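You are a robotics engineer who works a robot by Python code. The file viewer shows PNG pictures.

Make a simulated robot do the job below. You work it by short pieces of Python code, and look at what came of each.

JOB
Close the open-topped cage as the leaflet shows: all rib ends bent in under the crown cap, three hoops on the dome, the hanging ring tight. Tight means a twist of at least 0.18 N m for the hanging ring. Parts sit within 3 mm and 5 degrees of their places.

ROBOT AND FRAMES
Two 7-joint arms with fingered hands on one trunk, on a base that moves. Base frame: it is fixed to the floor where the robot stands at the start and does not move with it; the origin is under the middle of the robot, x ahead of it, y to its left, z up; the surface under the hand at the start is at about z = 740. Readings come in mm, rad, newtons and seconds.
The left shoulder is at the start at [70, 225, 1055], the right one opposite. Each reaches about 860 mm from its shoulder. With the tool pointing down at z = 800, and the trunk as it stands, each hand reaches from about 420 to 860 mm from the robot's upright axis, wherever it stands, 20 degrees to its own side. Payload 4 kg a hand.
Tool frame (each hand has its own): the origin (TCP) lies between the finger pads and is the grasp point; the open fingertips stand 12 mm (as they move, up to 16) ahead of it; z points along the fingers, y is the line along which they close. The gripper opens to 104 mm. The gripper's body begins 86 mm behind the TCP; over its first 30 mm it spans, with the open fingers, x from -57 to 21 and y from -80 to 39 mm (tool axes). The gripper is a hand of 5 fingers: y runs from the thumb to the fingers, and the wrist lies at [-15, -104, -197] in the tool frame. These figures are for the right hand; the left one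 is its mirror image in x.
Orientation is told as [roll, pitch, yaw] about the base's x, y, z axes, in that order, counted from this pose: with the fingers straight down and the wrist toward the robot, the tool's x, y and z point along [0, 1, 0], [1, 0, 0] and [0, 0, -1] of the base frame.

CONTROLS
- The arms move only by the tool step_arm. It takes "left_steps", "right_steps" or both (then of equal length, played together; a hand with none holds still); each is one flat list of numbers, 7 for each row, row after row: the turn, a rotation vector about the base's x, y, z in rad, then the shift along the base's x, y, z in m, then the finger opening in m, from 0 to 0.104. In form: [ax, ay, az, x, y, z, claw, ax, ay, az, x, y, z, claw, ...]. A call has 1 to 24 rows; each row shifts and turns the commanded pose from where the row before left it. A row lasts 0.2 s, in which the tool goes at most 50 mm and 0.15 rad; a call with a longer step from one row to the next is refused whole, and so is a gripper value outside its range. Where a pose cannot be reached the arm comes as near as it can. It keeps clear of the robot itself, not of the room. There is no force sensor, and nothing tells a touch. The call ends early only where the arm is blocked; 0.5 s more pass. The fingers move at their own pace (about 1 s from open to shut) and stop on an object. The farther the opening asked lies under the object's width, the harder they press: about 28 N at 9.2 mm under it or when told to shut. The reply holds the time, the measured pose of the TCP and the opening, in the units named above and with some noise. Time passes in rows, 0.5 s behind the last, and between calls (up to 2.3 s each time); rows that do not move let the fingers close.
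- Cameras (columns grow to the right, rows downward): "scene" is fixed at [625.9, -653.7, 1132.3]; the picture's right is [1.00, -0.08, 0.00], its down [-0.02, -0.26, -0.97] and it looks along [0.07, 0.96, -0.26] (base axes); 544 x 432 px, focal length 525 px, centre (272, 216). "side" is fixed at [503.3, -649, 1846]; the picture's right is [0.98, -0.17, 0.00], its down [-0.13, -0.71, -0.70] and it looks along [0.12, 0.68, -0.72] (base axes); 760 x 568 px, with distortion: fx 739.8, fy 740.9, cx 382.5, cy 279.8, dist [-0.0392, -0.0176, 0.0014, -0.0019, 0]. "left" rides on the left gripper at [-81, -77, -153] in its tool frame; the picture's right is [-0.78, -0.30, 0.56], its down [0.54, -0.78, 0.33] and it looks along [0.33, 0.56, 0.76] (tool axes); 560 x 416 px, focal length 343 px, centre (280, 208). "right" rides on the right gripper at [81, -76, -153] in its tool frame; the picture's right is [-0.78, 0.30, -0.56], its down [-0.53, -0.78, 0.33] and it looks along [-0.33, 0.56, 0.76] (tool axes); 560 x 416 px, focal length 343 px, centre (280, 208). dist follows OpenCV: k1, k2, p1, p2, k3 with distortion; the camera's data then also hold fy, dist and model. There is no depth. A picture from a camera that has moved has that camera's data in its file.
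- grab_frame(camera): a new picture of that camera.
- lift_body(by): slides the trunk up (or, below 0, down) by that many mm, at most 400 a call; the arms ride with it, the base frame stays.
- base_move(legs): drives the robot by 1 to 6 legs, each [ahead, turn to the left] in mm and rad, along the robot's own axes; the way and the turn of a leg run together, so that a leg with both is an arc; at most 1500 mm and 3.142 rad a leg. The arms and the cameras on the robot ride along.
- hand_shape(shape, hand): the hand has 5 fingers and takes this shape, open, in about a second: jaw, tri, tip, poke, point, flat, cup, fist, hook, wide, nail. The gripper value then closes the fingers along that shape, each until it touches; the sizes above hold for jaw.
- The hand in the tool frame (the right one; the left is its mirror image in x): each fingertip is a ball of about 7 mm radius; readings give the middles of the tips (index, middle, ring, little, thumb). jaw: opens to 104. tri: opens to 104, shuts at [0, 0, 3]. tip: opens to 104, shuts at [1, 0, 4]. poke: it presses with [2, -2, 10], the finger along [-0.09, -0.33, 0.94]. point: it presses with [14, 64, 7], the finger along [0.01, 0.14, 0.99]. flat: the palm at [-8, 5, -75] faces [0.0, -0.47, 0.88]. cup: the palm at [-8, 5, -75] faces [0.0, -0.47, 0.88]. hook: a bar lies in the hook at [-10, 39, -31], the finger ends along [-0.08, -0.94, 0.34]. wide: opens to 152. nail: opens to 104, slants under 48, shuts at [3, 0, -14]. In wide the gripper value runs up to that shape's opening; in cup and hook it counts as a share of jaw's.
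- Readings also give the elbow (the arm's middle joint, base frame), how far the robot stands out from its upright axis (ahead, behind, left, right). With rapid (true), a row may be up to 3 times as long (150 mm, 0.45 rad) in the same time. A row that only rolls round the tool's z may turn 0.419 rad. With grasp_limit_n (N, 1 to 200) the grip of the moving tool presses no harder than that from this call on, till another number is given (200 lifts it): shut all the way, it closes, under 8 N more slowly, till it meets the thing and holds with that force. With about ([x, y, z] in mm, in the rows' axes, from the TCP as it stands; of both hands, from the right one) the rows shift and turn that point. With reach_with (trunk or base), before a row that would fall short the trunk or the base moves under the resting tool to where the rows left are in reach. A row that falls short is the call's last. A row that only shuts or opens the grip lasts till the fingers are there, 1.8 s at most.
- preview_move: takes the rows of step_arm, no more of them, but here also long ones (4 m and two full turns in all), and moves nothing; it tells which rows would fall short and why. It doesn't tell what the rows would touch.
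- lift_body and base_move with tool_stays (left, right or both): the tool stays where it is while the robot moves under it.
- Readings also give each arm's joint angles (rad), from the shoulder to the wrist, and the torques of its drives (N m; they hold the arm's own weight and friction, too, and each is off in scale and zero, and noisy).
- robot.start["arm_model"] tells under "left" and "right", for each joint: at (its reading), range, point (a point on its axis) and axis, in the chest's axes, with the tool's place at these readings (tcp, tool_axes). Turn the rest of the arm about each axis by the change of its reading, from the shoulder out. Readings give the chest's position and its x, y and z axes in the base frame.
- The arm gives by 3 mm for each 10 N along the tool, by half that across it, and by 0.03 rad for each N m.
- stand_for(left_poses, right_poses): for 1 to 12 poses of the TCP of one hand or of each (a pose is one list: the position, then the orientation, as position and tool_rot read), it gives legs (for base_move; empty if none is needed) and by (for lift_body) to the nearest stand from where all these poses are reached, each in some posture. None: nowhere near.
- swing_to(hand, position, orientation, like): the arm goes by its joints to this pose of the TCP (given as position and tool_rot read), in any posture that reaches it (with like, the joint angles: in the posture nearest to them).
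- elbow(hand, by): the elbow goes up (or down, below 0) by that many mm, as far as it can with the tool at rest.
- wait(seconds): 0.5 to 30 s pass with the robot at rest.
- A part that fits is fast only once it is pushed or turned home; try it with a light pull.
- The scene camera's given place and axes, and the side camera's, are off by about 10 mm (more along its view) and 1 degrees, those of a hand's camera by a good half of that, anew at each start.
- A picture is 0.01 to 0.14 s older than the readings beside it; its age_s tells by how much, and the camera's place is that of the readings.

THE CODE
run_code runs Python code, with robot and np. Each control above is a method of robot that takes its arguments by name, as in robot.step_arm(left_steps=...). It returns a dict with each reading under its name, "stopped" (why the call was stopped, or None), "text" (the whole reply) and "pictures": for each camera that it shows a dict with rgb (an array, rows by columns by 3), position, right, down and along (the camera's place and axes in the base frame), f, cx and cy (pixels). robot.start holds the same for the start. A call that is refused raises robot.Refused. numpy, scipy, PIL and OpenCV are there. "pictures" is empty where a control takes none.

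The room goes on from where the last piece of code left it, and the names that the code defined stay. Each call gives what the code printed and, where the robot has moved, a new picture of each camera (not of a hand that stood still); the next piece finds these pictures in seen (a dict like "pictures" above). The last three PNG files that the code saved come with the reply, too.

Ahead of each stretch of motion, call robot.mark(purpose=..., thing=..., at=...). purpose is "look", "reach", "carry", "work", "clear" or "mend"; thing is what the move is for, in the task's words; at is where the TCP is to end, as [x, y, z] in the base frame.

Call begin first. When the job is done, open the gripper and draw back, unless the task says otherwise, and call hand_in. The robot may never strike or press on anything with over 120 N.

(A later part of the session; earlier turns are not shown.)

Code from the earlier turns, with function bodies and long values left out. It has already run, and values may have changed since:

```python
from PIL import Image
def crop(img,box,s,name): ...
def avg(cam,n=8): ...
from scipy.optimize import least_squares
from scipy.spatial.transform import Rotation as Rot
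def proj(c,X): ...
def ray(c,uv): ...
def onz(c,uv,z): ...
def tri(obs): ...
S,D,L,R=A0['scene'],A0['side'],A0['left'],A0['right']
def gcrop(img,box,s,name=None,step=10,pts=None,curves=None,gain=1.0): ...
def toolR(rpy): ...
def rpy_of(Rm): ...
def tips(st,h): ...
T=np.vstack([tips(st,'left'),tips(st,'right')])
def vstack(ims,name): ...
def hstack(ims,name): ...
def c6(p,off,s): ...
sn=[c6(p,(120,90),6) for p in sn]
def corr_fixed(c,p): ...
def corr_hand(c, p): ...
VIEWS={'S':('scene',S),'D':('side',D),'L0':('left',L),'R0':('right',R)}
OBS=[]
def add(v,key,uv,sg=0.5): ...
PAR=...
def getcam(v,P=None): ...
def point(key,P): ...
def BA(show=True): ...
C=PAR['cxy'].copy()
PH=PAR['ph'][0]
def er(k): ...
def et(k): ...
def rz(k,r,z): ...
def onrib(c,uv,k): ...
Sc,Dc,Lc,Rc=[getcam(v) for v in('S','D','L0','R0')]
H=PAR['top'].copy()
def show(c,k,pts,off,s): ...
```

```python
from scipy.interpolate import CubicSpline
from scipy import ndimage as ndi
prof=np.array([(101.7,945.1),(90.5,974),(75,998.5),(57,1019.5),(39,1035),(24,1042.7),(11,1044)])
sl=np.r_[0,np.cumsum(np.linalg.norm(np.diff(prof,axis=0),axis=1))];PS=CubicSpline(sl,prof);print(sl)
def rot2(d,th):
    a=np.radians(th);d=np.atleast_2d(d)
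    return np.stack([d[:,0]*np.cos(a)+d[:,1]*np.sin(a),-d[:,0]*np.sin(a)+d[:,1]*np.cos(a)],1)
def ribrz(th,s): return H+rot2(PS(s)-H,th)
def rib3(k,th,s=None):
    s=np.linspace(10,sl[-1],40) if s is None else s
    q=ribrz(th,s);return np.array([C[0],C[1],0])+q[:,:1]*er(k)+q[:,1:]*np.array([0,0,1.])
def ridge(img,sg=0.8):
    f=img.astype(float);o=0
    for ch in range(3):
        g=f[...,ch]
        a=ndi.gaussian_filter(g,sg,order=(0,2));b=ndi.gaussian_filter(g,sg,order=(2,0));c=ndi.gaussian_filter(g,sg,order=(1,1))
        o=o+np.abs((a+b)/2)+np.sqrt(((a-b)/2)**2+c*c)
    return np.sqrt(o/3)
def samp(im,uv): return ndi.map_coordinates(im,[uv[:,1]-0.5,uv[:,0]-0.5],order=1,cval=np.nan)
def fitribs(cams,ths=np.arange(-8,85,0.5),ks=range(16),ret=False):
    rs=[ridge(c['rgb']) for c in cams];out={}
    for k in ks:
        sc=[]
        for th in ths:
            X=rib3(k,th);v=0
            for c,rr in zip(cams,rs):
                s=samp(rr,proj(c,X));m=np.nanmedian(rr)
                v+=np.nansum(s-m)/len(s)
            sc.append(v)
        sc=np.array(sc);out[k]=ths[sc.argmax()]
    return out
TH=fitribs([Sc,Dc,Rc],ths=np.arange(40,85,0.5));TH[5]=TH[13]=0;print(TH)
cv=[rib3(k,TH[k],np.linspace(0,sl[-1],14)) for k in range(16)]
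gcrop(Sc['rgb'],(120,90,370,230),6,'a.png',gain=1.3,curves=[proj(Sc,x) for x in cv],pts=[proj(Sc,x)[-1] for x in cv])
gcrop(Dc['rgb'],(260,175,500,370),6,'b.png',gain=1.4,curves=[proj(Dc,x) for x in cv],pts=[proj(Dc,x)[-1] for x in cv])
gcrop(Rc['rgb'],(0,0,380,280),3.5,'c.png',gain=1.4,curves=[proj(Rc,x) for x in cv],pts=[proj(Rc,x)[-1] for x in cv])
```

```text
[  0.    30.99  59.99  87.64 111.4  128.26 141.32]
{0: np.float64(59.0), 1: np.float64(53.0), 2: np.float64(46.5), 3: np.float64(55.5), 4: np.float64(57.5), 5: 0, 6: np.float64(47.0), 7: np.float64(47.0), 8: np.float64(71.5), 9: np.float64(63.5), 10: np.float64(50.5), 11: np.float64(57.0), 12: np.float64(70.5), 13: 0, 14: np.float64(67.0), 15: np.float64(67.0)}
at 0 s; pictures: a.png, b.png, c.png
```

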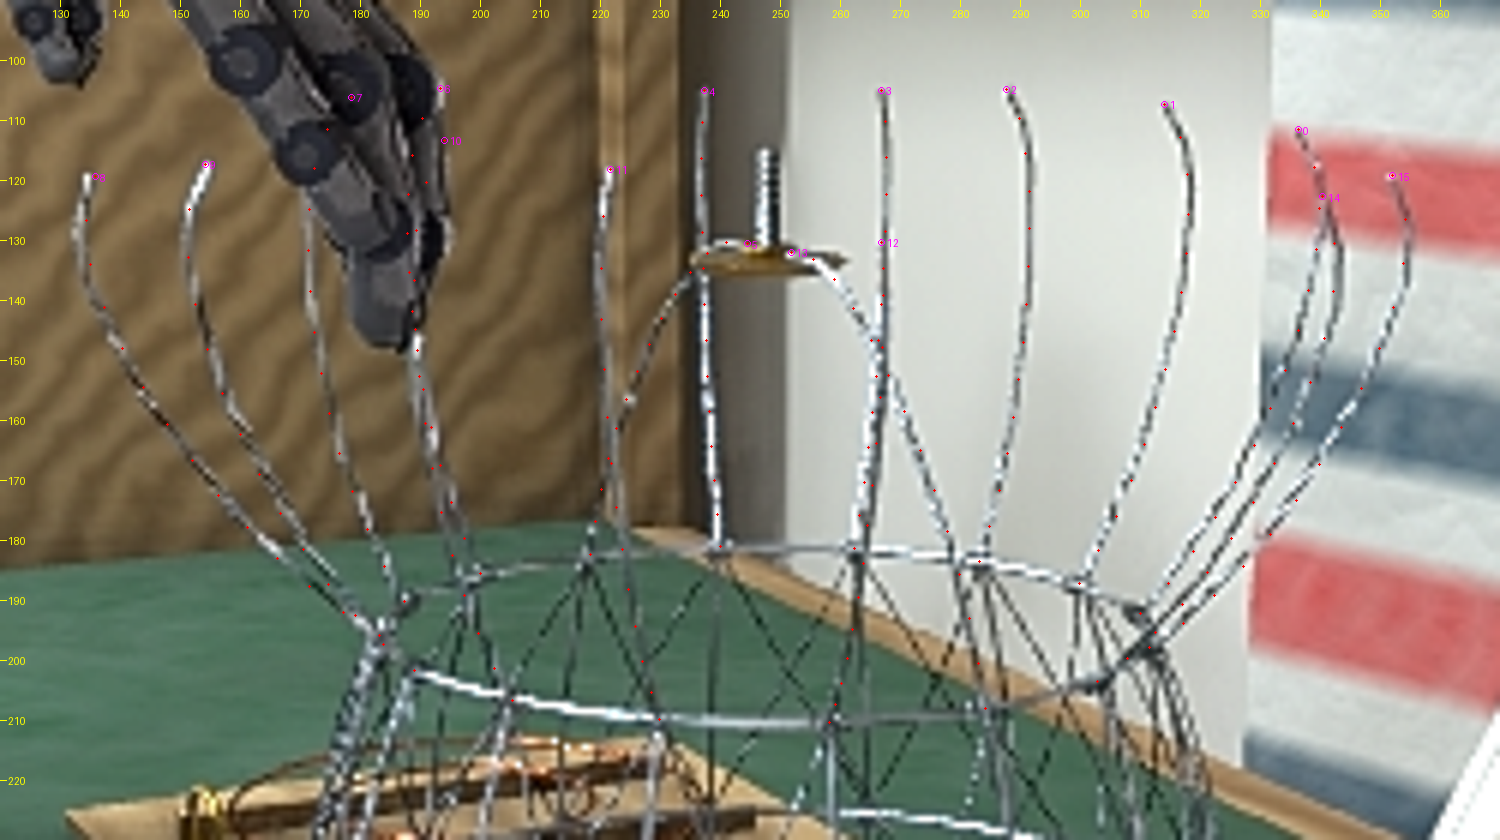

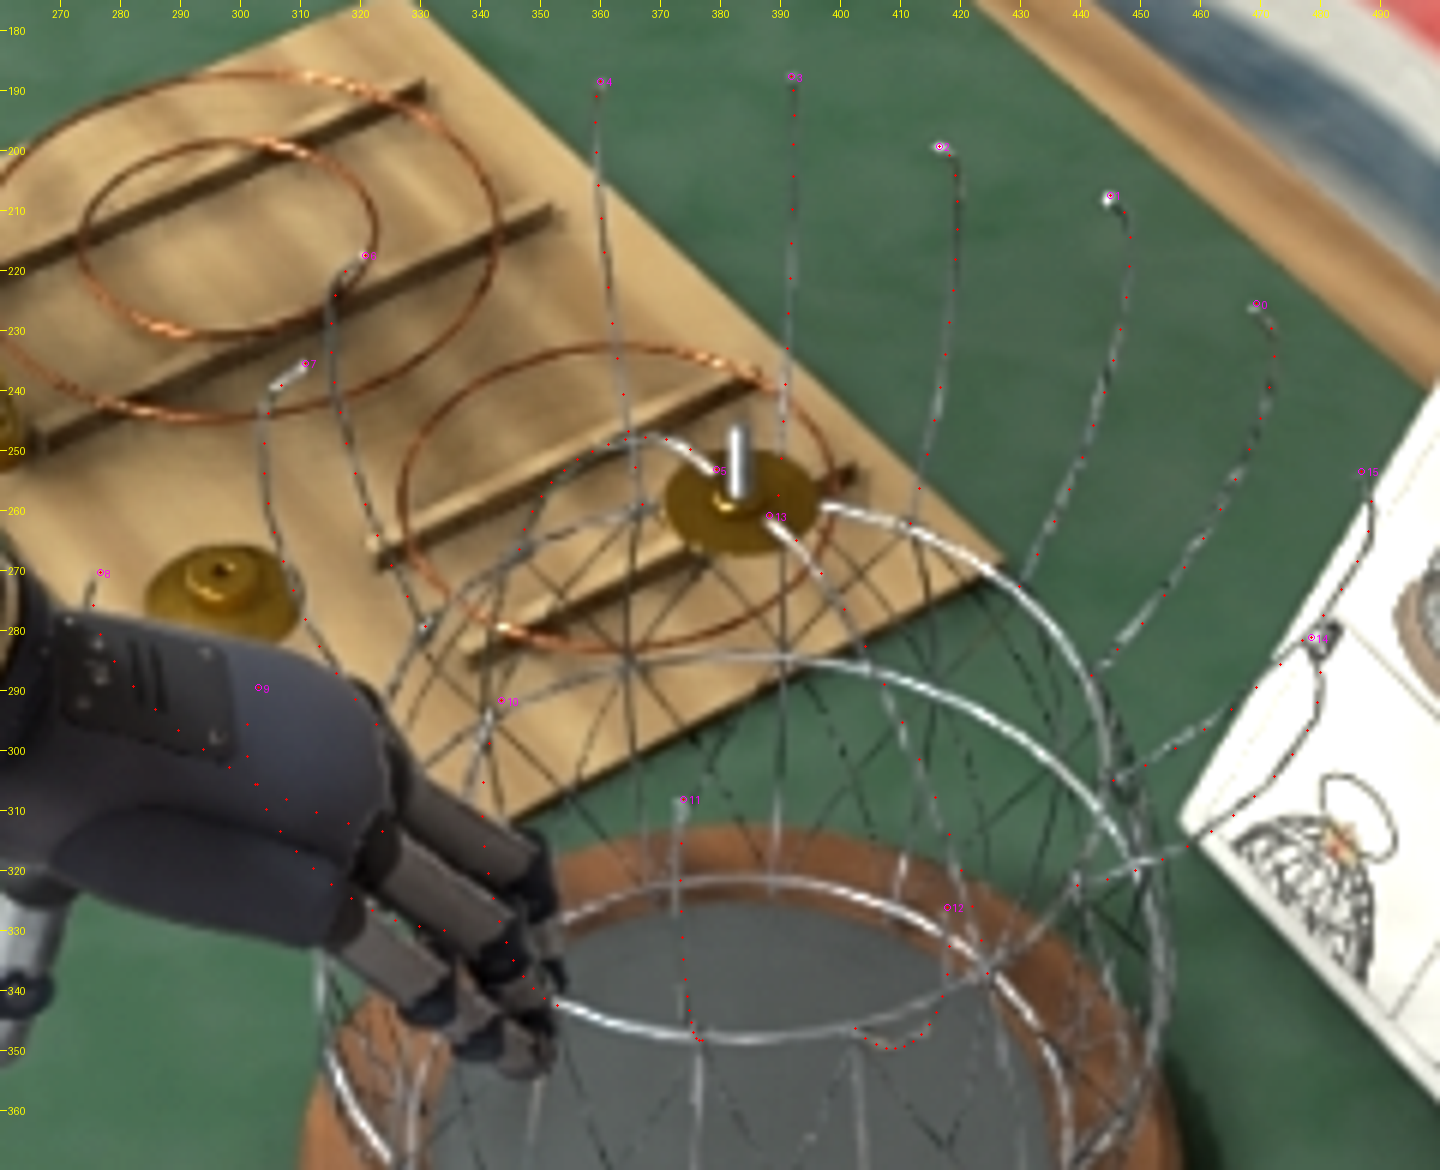

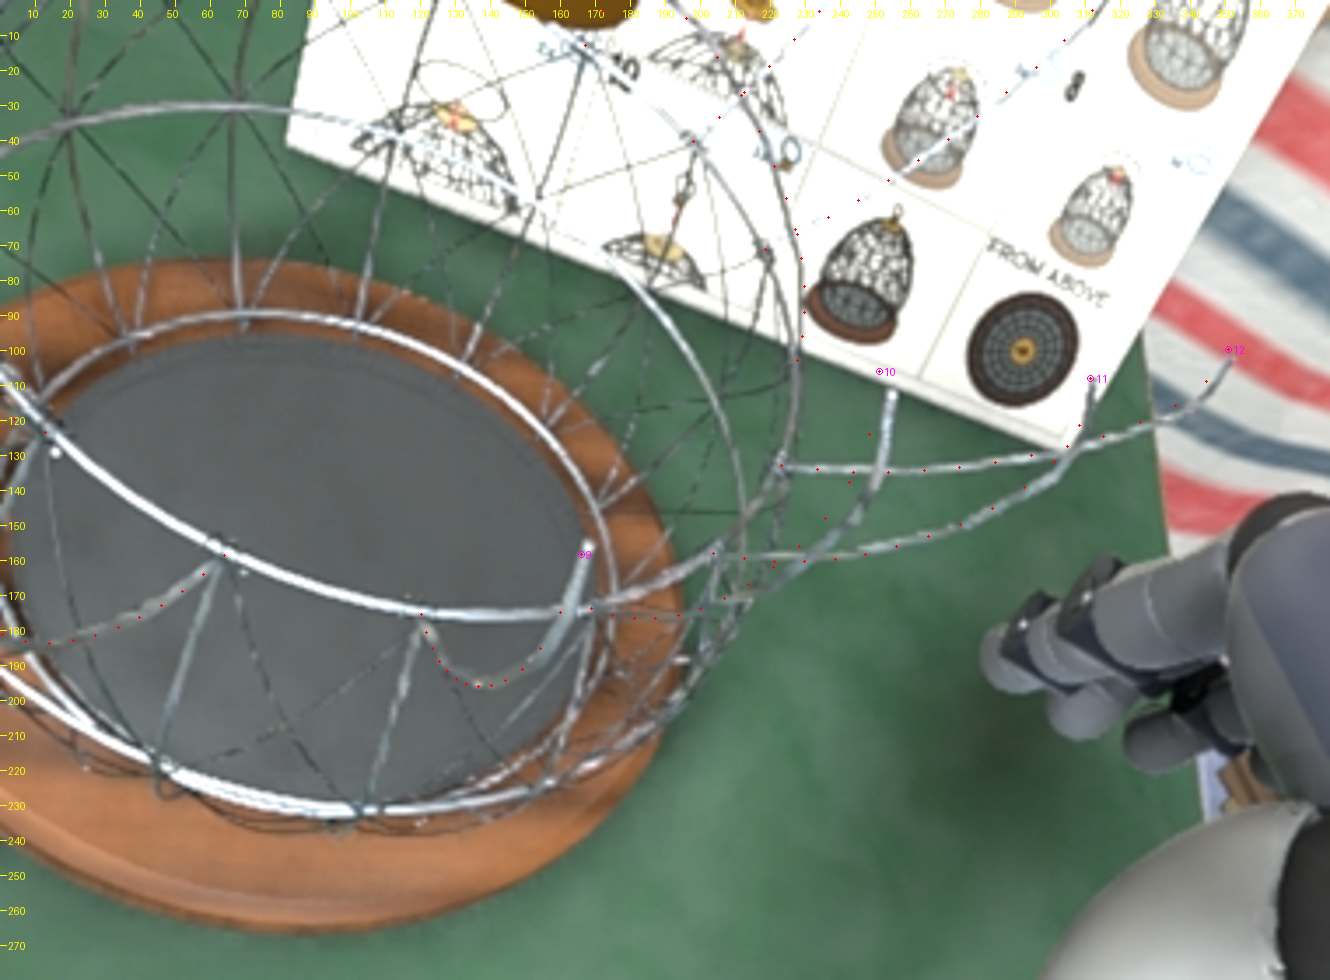

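```python
def circ(c,r,n=120):
    a=np.linspace(0,2*np.pi,n,endpoint=False);return np.array(c)+np.stack([r*np.cos(a),r*np.sin(a),0*a],1)
def fitcirc(obs,x0):
    def res(x):
        o=[]
        for c,uvs in obs:
            pc=proj(c,circ(x[:3],x[3],1500))
            for uv in uvs:
                Q=onz(c,uv,x[2]);d=Q[:2]-x[:2];Pn=np.r_[x[:2]+d/np.linalg.norm(d)*x[3],x[2]]
                sg=np.sign(np.linalg.norm(d)-x[3]);o.append(sg*np.min(np.linalg.norm(pc-uv,axis=1)))
        return np.array(o)
    s=least_squares(res,x0,diff_step=1e-3);return s.x,res(s.x)
Lp=lambda ps:[c6(p,(210,70),4) for p in ps];Dp=lambda ps:[c6(p,(215,165),6) for p in ps]
big=[(Lc,Lp([(400,483),(520,540),(562,680),(520,840),(430,925),(330,951),(190,885),(153,750),(200,600),(290,505)])),(Dc,Dp([(510,133),(700,180),(768,290),(700,400),(480,480),(320,440),(241,320),(300,200)]))]
sm=[(Lc,Lp([(360,586),(440,630),(460,700),(420,795),(335,850),(245,805),(229,730),(275,620)])),(Dc,Dp([(500,200),(620,237),(646,290),(590,365),(490,397),(380,365),(351,305),(400,225)]))]
md=[(Lc,Lp([(610,116),(700,150),(731,230),(690,350),(520,446),(420,412),(389,330),(440,200),(520,137)])),(Dc,Dp([(890,405),(1040,445),(1103,540),(1030,665),(880,711),(730,665),(671,570),(730,460)]))]
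HO={}
for n,o,x0 in [('big',big,[580,650,757,95]),('mid',md,[680,480,757,75]),('small',sm,[580,650,757,50])]:
    x,r=fitcirc(o,np.array(x0,float));HO[n]=x;print(n,x,r.round(1))
i1=gcrop(Lc['rgb'],(340,170,430,295),9,None,gain=1.2)
i2=gcrop(Sc['rgb'],(140,210,205,265),10,None,gain=1.5)
i3=gcrop(Dc['rgb'],(245,225,315,285),9,None,gain=1.4)
vstack([i2,i3],'t.png');hstack([i1,Image.open('t.png')],'a.png')
gcrop(Lc['rgb'],(210,70,500,370),4,'b.png',curves=[proj(Lc,circ(x[:3],x[3],40)) for x in HO.values()])
```

```text
big [541.08 621.69 765.28  97.39] [-0.5  0.8 -0.7  0.6  0.1 -0.6  0.7 -0.3 -1.   0.5  0.1  0.2  0.6 -0.9  0.4 -0.1 -0.6  0.6]
mid [660.43 464.63 762.7   76.13] [-0.1  0.3 -0.1  0.2  0.1  0.3 -0.2 -0.1  0.1  0.2  0.4 -0.1 -0.7  0.3 -0.  -0.2 -0.7]
small [539.37 624.91 764.    54.97] [-0.5  0.1  0.7 -0.8  0.3  0.2 -0.5  0.2  0.1  0.1  0.2 -0.4  0.4  0.1 -0.6  0.6]
at 0 s; pictures: t.png, a.png, b.png
```

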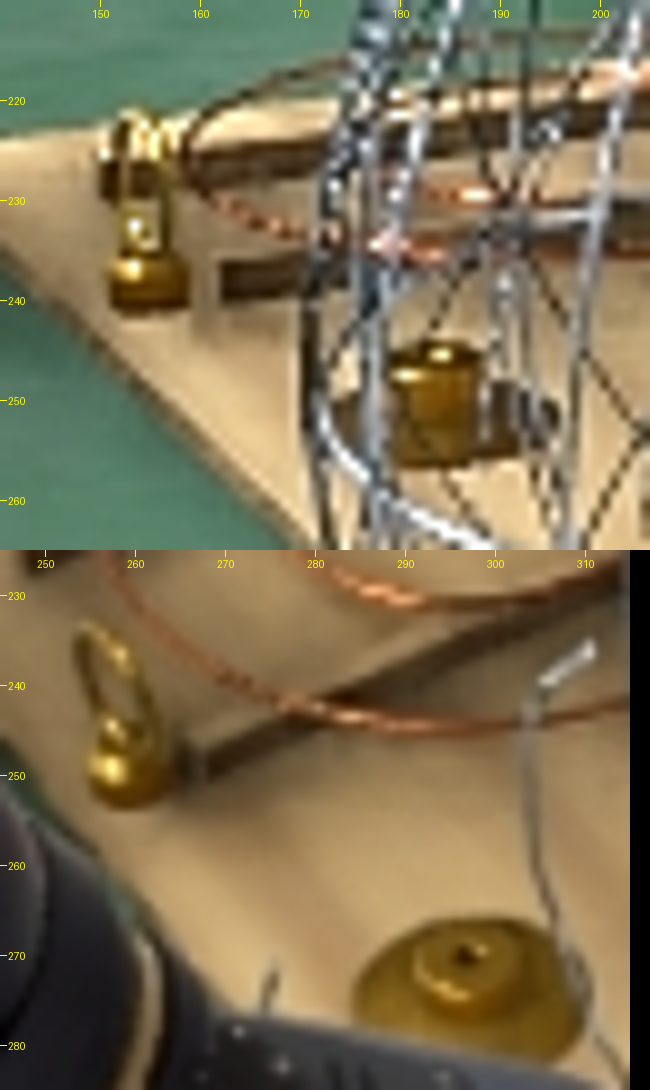

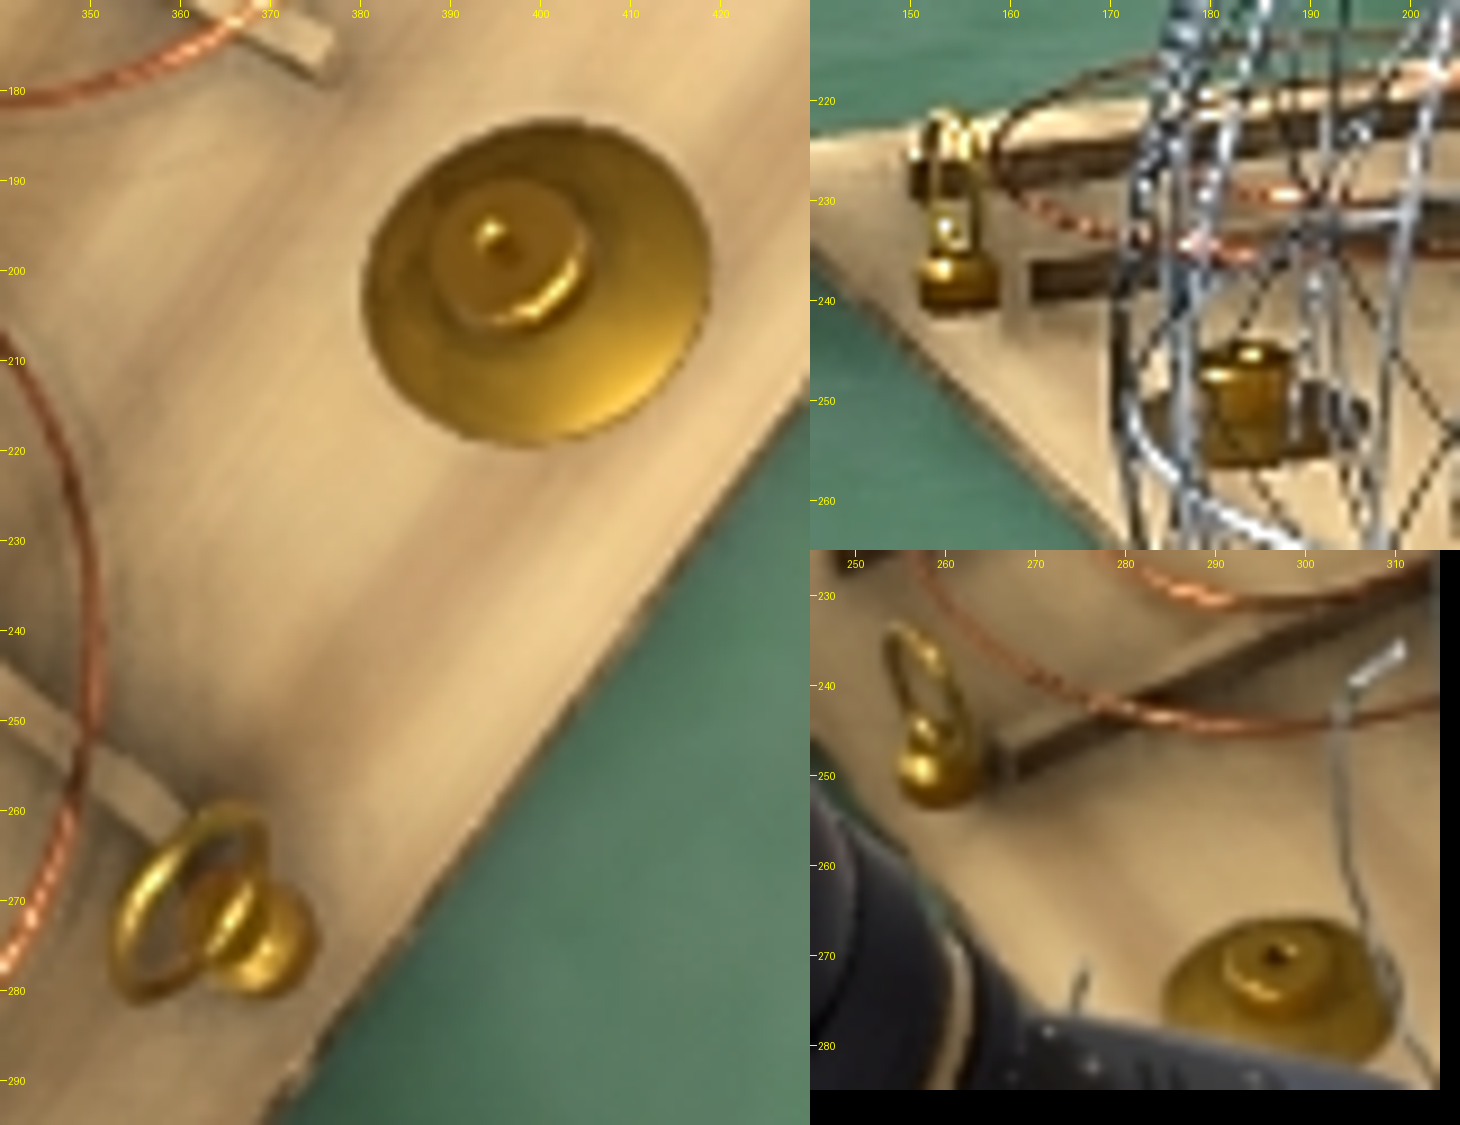

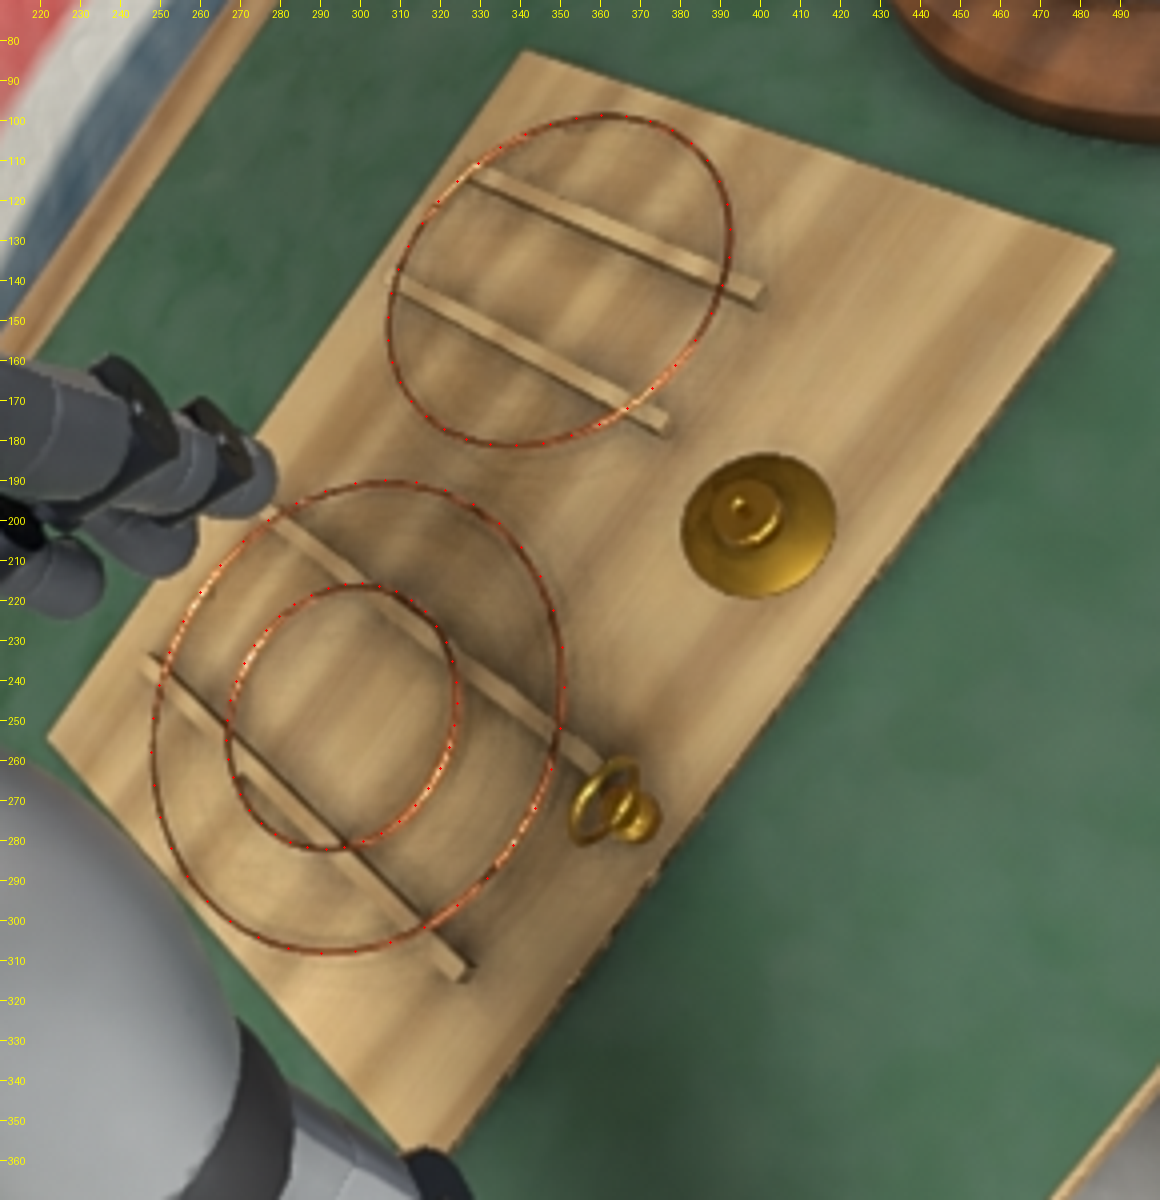

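```python
gcrop(D['rgb'],(0,0,760,568),1.8,'a.png',step=40,gain=1.3)
for uv in [(88,133),(296,66),(330,490),(378,566),(735,438)]: print('side',uv,onz(Dc,uv,742))
for uv in [(47,193),(120,320),(176,431)]: print('scene',uv,onz(Sc,uv,742))
for uv in [(0,327),(160,324),(265,323)]: print('right',uv,onz(Rc,uv,742))
AM=robot.start['arm_model']
def fk(h,q,chest=(0,0,1055),heading=0,full=False):
    m=AM[h];Rm=np.eye(3);t=np.zeros(3);pts=[];axs=[]
    for i in range(7):
        p=np.array(m['point'][i]);a=np.array(m['axis'][i]);a=a/np.linalg.norm(a)
        pts.append(Rm@p+t);axs.append(Rm@a)
        Ri=Rot.from_rotvec(a*(q[i]-m['at'][i])).as_matrix()
        t=t+Rm@(p-Ri@p);Rm=Rm@Ri
    Rz=Rot.from_euler('z',heading).as_matrix();ch=np.array(chest,float)
    pos=Rz@(Rm@np.array(m['tcp'])+t)+ch;Rt=Rz@Rm@np.array(m['tool_axes']).T
    if full:return pos,Rt,np.array(pts)@Rz.T+ch,np.array(axs)@Rz.T
    return pos,Rt
for h in('left','right'):
    p,Rt,pts,ax=fk(h,AM[h]['at'],full=True);print(h,p,'\n',(pts-p)@Rt,'\n',ax@Rt, np.linalg.norm(pts[5]-pts[3]),np.linalg.norm(pts[3]-pts[1]))
help(robot.stand_for);help(robot.preview_move);help(robot.step_arm)
```

```text
side (88, 133) [  34.85 1072.96  742.  ]
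side (296, 66) [ 599.82 1309.66  742.  ]
side (330, 490) [523.96 -42.65 742.  ]
side (378, 566) [ 579.1  -181.21  742.  ]
side (735, 438) [1228.18  -74.15  742.  ]
scene (47, 193) [  28.12 1063.45  742.  ]
scene (120, 320) [443.97 146.72 742.  ]
scene (176, 431) [ 561.73 -131.66  742.  ]
right (0, 327) [443.06 143.29 742.  ]
right (160, 324) [511.4   -5.19 742.  ]
right (265, 323) [ 576.09 -149.12  742.  ]
left [ 356.8  495.  1073. ] 
 [[-340.42 -286.73   17.97]
 [-270.42 -286.79   17.95]
 [-173.02 -286.27   35.32]
 [  57.3  -273.85   59.66]
 [  57.02 -216.94  -24.04]
 [  14.96 -104.49 -197.31]
 [  15.    -71.4  -153.41]] 
 [[-1.    0.    0.  ]
 [ 0.    1.   -0.03]
 [-0.98 -0.   -0.18]
 [-0.1   0.82  0.56]
 [ 0.2  -0.53  0.82]
 [-0.98 -0.17  0.13]
 [-0.   -0.6  -0.8 ]] 310.6593793852038 330.61876837227493
right [ 508.3   16.4 1053.3] 
 [[-171.6  -438.5    -1.76]
 [-241.6  -438.5    -1.77]
 [-266.2  -345.5   -25.56]
 [-305.19 -125.79  -88.34]
 [-213.79 -105.99 -127.13]
 [ -14.98 -104.48 -197.31]
 [ -14.98  -71.38 -153.31]] 
 [[-1.   -0.    0.  ]
 [ 0.    0.25  0.97]
 [-0.25  0.94 -0.24]
 [-0.31 -0.31 -0.9 ]
 [ 0.94  0.01 -0.33]
 [ 0.21 -0.78  0.59]
 [-0.    0.6   0.8 ]] 310.7261334358602 330.6445372299382
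Help on function call in module __main__:

call(**given)

Help on function call in module __main__:

call(**given)

Help on function call in module __main__:

call(**given)
at 0 s; pictures: a.png
```

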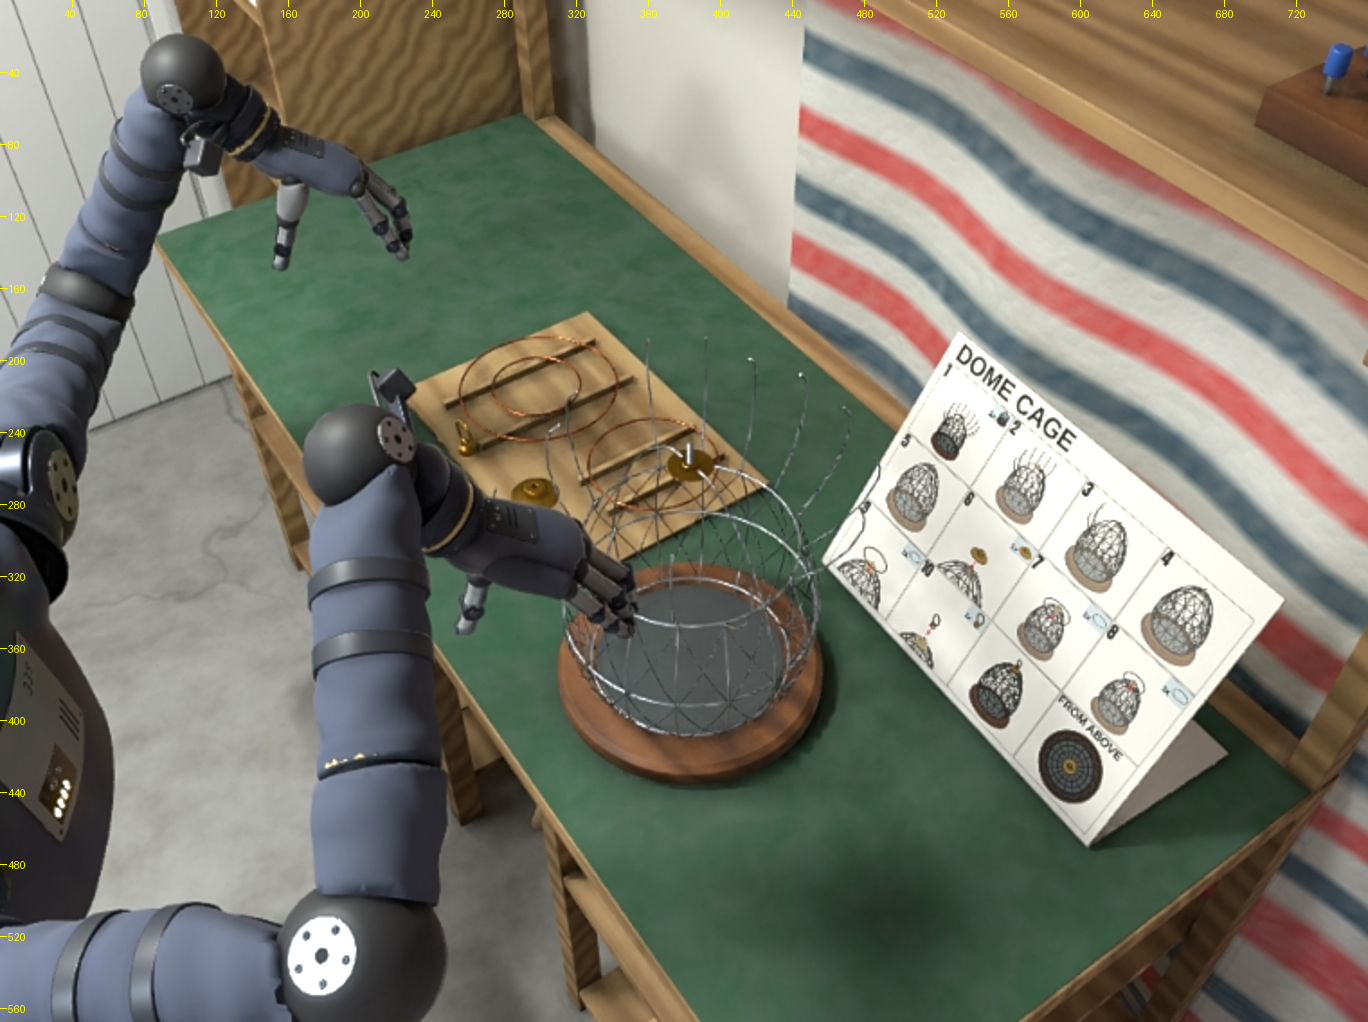

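```python
nT=np.array([0.917,0.399,0]);vT=np.array([-0.399,0.917,0])
for u in (800,900,950,1000,1050,1100):
    p=nT*u+vT*(-200)+[0,0,1000]
    try:
        r=robot.stand_for(right_poses=[list(p)+[0,0,0.41]]);print(u,r['text'].replace('\n',' | '))
    except robot.Refused as e: print(u,'ref',e)
for z in (1350,1400,1450):
    print(z,[ (onz(Dc,uv,z)@nT).round() for uv in [(490,0),(760,178)]],[ (onz(Dc,uv,z)@vT).round() for uv in [(490,0),(760,178)]])
r=robot.preview_move(right_steps=[0,0,0,0.3,0,0,0.1]);print(r)
```

```text
800 legs: [[0.0, 0.464], [167.7, 0.0], [0.0, -0.202]] | by: 0.0
900 legs: [[0.0, 0.785], [212.1, 0.0], [0.0, -0.262]] | by: 100.0
950 legs: [[0.0, 0.464], [167.7, 0.0], [0.0, 0.583]] | by: 0.0
1000 legs: [[225.0, 0.0], [0.0, 1.047]] | by: 100.0
1050 legs: [[225.0, 0.0], [0.0, 1.571]] | by: 100.0
1100 legs: [[0.0, -0.464], [335.4, 0.0], [0.0, 2.035]] | by: 100.0
1350 [np.float64(928.0), np.float64(900.0)] [np.float64(3.0), np.float64(-492.0)]
1400 [np.float64(854.0), np.float64(829.0)] [np.float64(-78.0), np.float64(-522.0)]
1450 [np.float64(781.0), np.float64(759.0)] [np.float64(-159.0), np.float64(-553.0)]
{'stopped': None, 'text': 'right hand would fall short: row 1 (row 1: the arm is stretched; short by 69.0 mm and 0.0 rad; no clear posture reaches the last pose from here; it does with the base 100.0 mm ahead and 0.0 to the left and the trunk moved by 150.0; with reach_with the robot looks for a place from which the rows are in reach)\nright fingertips at the last pose, as now bent (base frame): [[866.0, 23.0, 1050.0], [867.0, 6.0, 1049.0], [867.0, -11.0, 1053.0], [865.0, -26.0, 1072.0], [749.0, 17.0, 1051.0]]', 'right hand would fall short': 'row 1 (row 1: the arm is stretched; short by 69.0 mm and 0.0 rad; no clear posture reaches the last pose from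 here; it does with the base 100.0 mm ahead and 0.0 to the left and the trunk moved by 150.0; with reach_with the robot looks for a place from which the rows are in reach)', 'right fingertips at the last pose, as now bent (base frame)': [[866.0, 23.0, 1050.0], [867.0, 6.0, 1049.0], [867.0, -11.0, 1053.0], [865.0, -26.0, 1072.0], [749.0, 17.0, 1051.0]], 'pictures': {}}
at 0 s; pictures: scene, side
```

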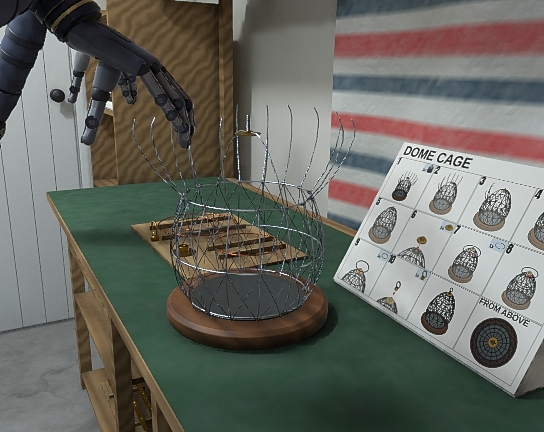

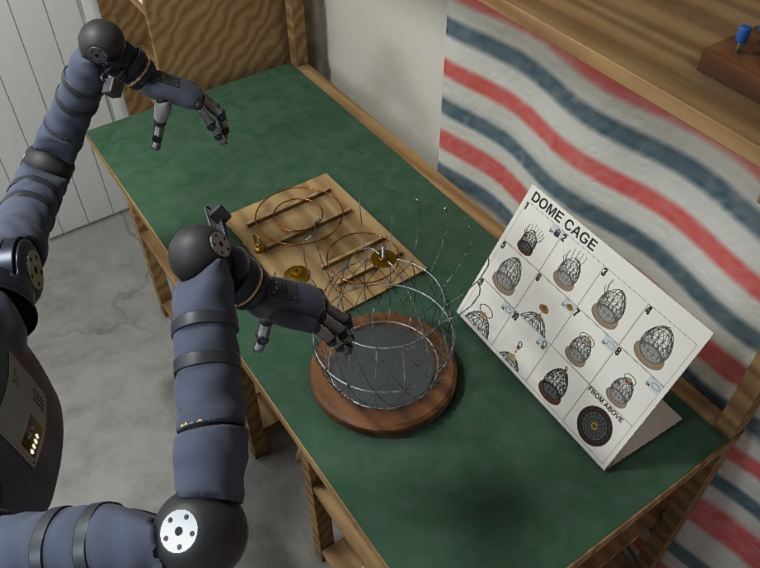

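```python
robot.mark(purpose="reach",thing="rib ends",at=[509,18,1053])
st=robot.hand_shape(shape='point',hand='right');print(st['text'])
A1={c:avg(c,4) for c in['scene','side','right']}
def cc(c,name):
    return corr_fixed(c,PAR[name]) if name in('scene','side') else corr_hand(c,PAR[name])
T1=tips(st,'right')
gcrop(A1['scene']['rgb'],(50,20,220,160),8,'a.png',gain=1.8,pts=proj(Sc,T1))
gcrop(A1['side']['rgb'],(220,260,380,380),8,'b.png',gain=1.8,pts=proj(Dc,T1))
gcrop(A1['right']['rgb'],(230,90,560,416),3.5,'c.png',gain=1.5,pts=proj(cc(A1['right'],'right'),T1))
```

```text
time: 1.6
left_position: [356.9, 495.0, 1072.7]
left_tool_rot: [0.0, 0.0, -0.001]
left_grip_width: 103.9
left_shape: jaw
left_fingertips: [[-6.1, 58.3, 3.4], [11.0, 58.8, 5.0], [28.0, 59.7, 0.4], [42.6, 56.8, -19.2], [-0.2, -58.5, 2.4]]
left_joint angles: [0.031, 1.395, 0.935, 1.916, 1.538, -1.913, 0.213]
left_joint torques: [6.2, 12.25, 4.86, -0.46, -0.06, 1.06, 0.04]
left_elbow: [83.9, 552.8, 1012.7]
right_position: [509.3, 17.7, 1053.3]
right_tool_rot: [0.002, -0.001, 0.001]
right_grip_width: 0.1
right_shape: point
right_fingertips: [[13.8, 66.1, -2.3], [-8.9, -7.4, -55.6], [-25.0, -9.5, -59.1], [-38.3, -11.1, -60.5], [17.2, 32.4, -28.4]]
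right_joint angles: [1.82, 0.251, -1.241, 1.719, -1.929, 1.836, -1.785]
right_joint torques: [14.84, 2.06, 8.83, -1.64, -0.62, -0.26, 0.16]
right_elbow: [382.2, -288.3, 1142.4]
trunk travel left (down, up): [-550.0, 390.0]
robot x, y, heading: [1.1, -0.5, -0.003]
stands out: [583.0, 270.0, 614.0, 353.0]
chest position: [0.4, 0.5, 1055.1]
chest axes: [[1.0, 0.0, -0.0001], [0.0, 1.0, -0.0002], [0.0001, 0.0002, 1.0]]
at 2 s; pictures: scene, right, side, a.png, b.png, c.png
```

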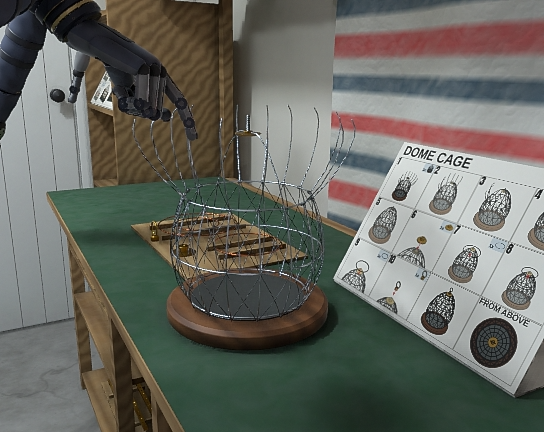

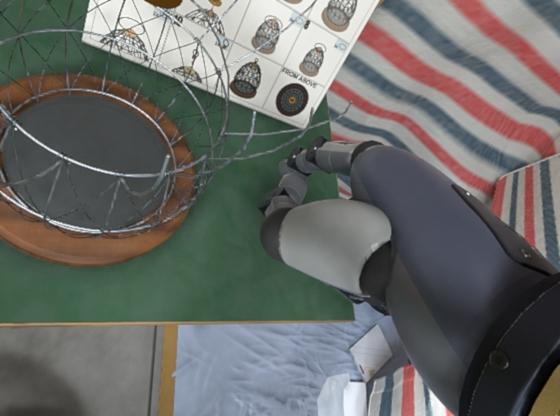

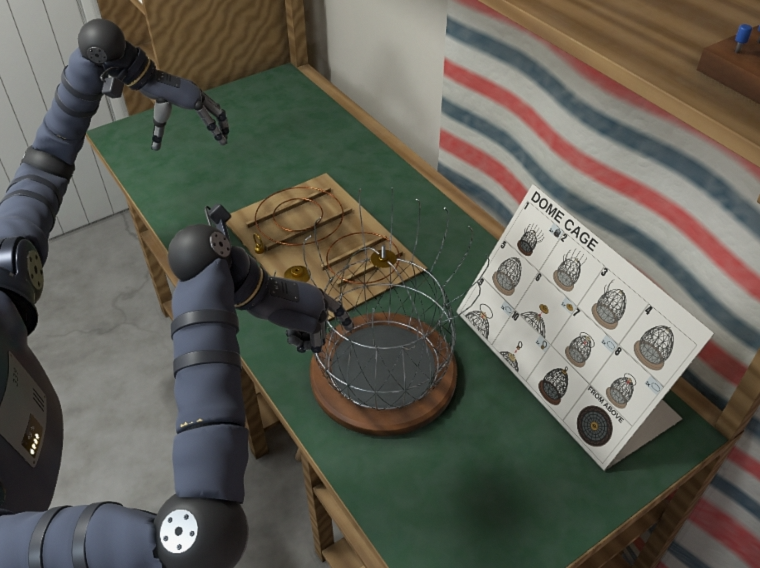

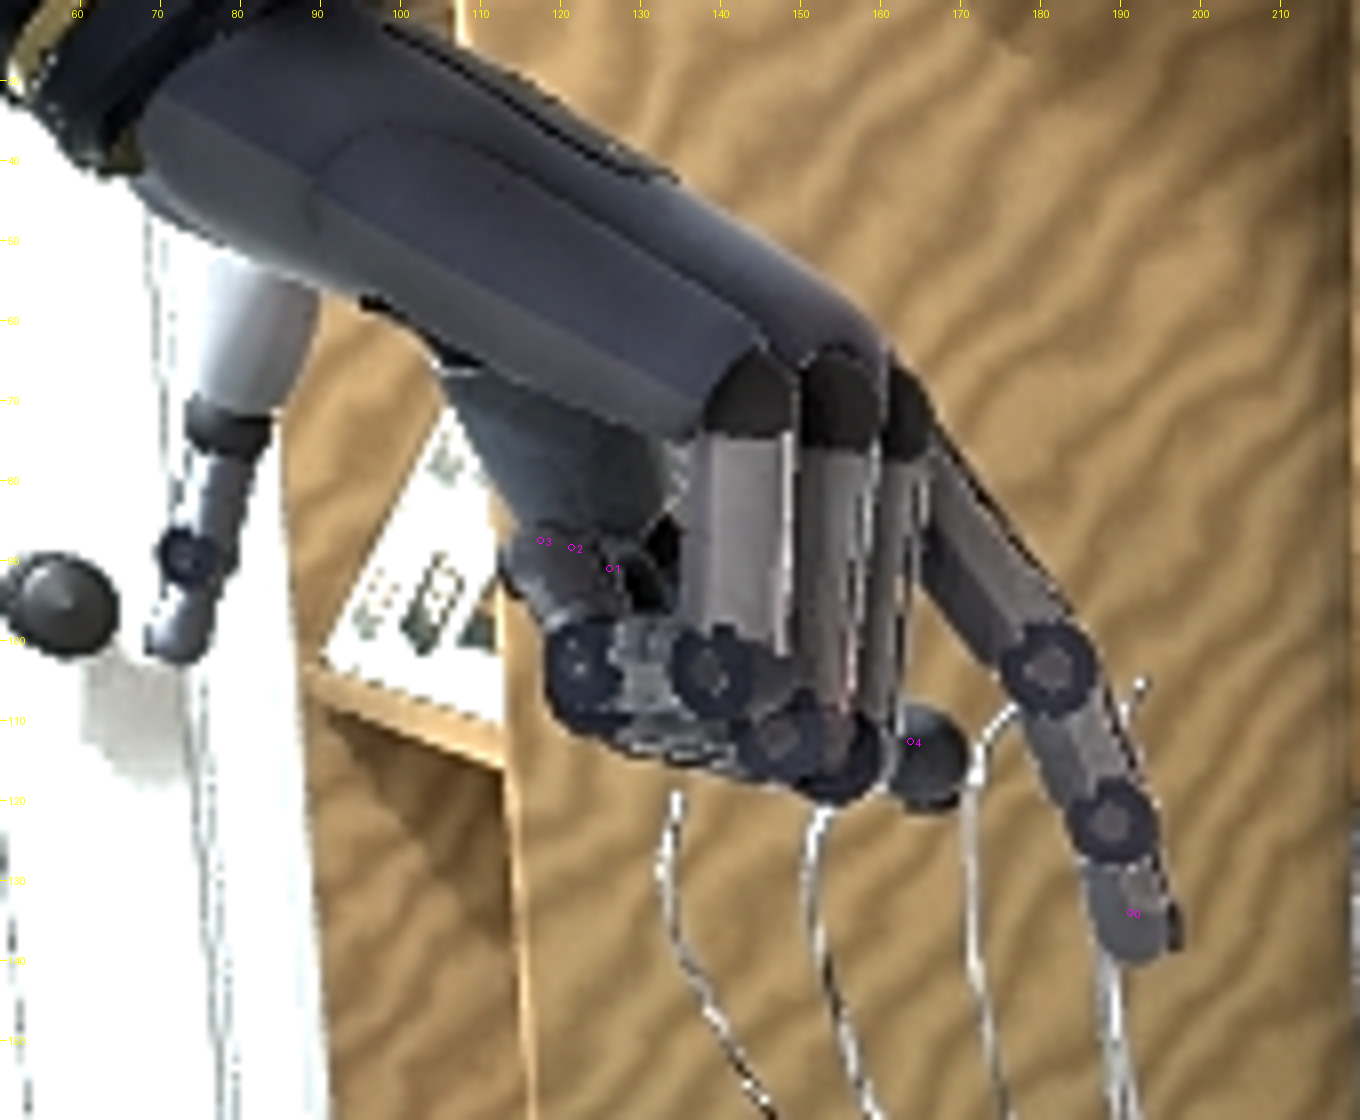

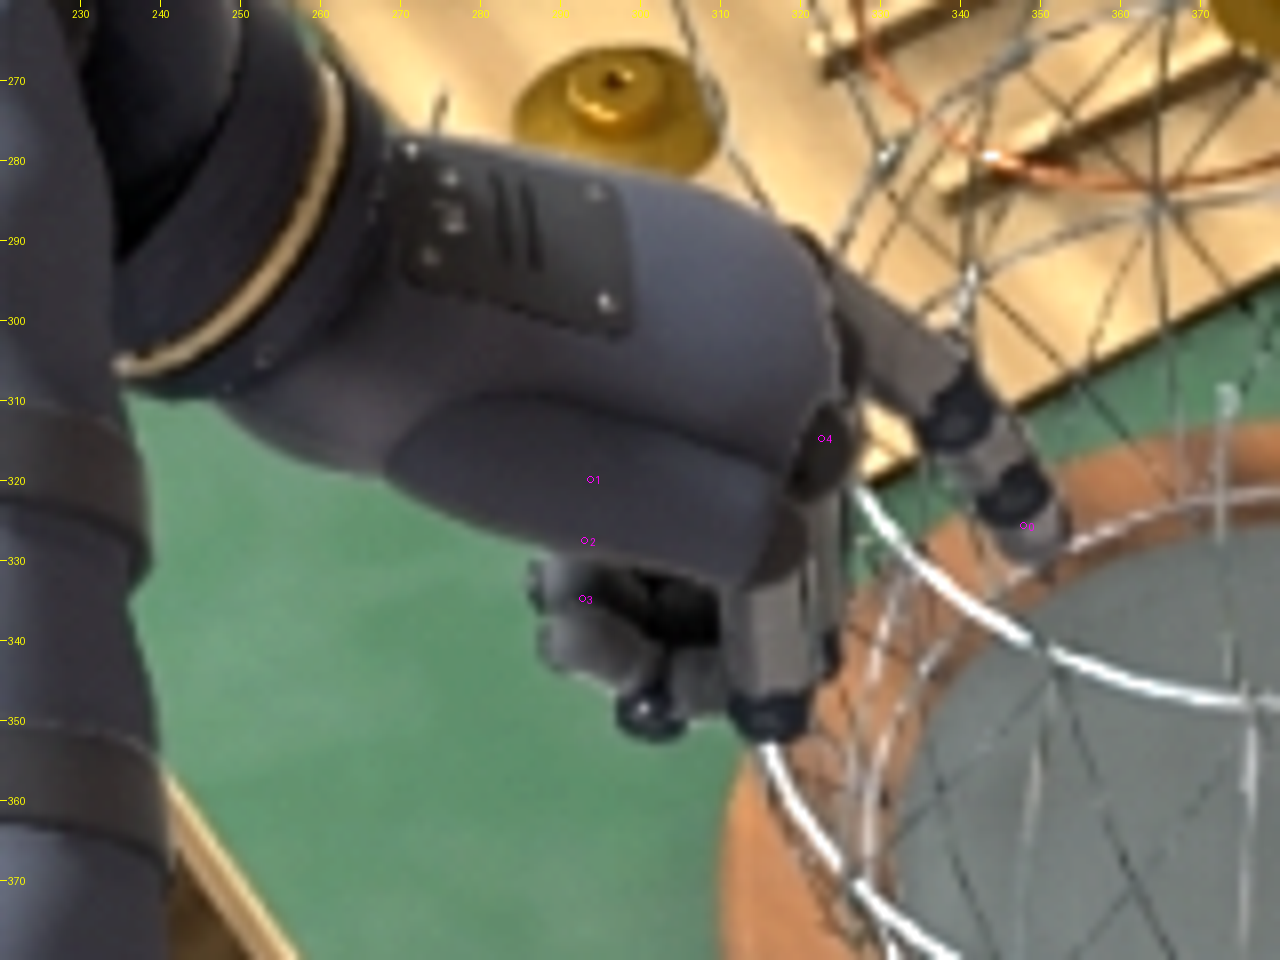

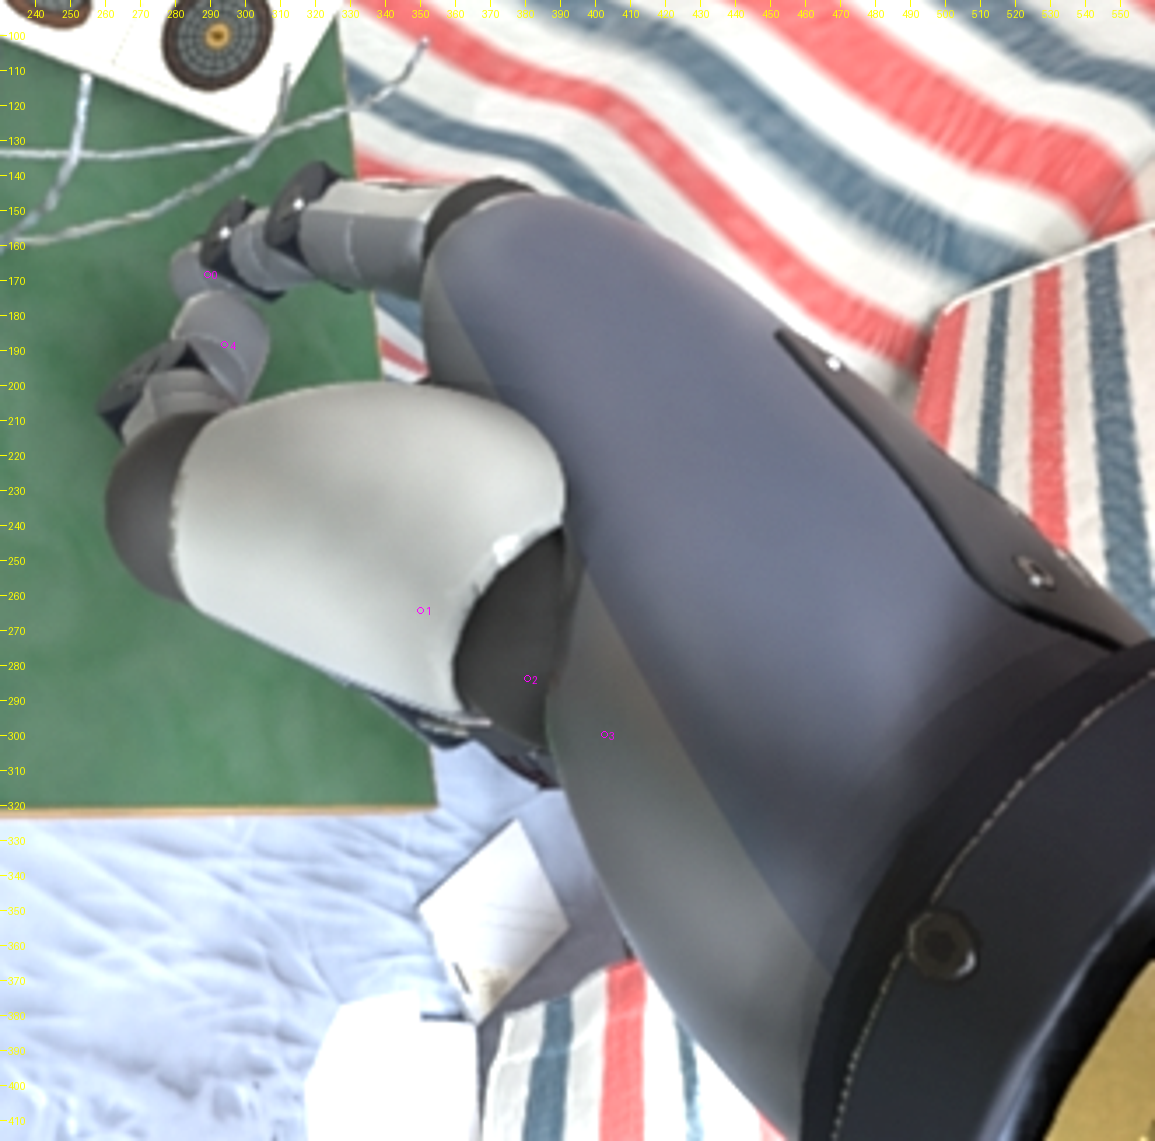

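```python
pR=np.array(st['right_position']);RR=toolR(st['right_tool_rot'])
def ontoolx(c,uv,x,p,Rm):
    d=ray(c,uv);n=Rm[:,0];t=(p+n*x-c['position'])@n/(d@n);return (c['position']+t*d-p)@Rm
for n,p,x in [('itip',(1135,920),14),('iDIP',(1112,822),7),('iPIP',(1047,667),5),('iMCP',(890,420),10),('lMCP',(755,400),-47),('lPIP',(712,670),-49),('lDIP',(580,668),-47),('rMCP',(835,400),-30),('rPIP',(790,740),-36),('mMCP',(880,410),-10),('mPIP',(835,760),-18),('palm1',(450,330),-45),('palm2',(140,190),-30),('back',(680,190),-10),('thb',(440,370),10)]:
    print(n,ontoolx(Sc,c6(p,(50,20),8),x,pR,RR).round(0))
Rc1=cc(A1['right'],'right')
for n,p,x in [('iDIP',(228,235),21),('iPIP',(298,205),21),('tIP',(125,385),26),('tMCP',(160,490),17),('tCMC',(530,600),15)]:
    print(n,ontoolx(Rc1,c6(p,(230,90),3.5),x,pR,RR).round(0))
```

```text
itip [14. 67. -1.]
iDIP [  7.  64. -17.]
iPIP [  5.  55. -41.]
iMCP [ 10.  32. -77.]
lMCP [-47.  21. -80.]
lPIP [-49.  14. -43.]
lDIP [-47.  -5. -43.]
rMCP [-30.  30. -80.]
rPIP [-36.  22. -33.]
mMCP [-10.  33. -79.]
mPIP [-18.  26. -28.]
palm1 [-45. -20. -89.]
palm2 [ -30.  -64. -107.]
back [ -10.    6. -109.]
thb [ 10. -34. -84.]
iDIP [ 21.  58. -23.]
iPIP [ 21.  50. -44.]
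tIP [ 26.  23. -18.]
tMCP [ 17.   6. -24.]
tCMC [ 15. -30. -99.]
at 2 s; pictures: none, as the robot has not moved
```

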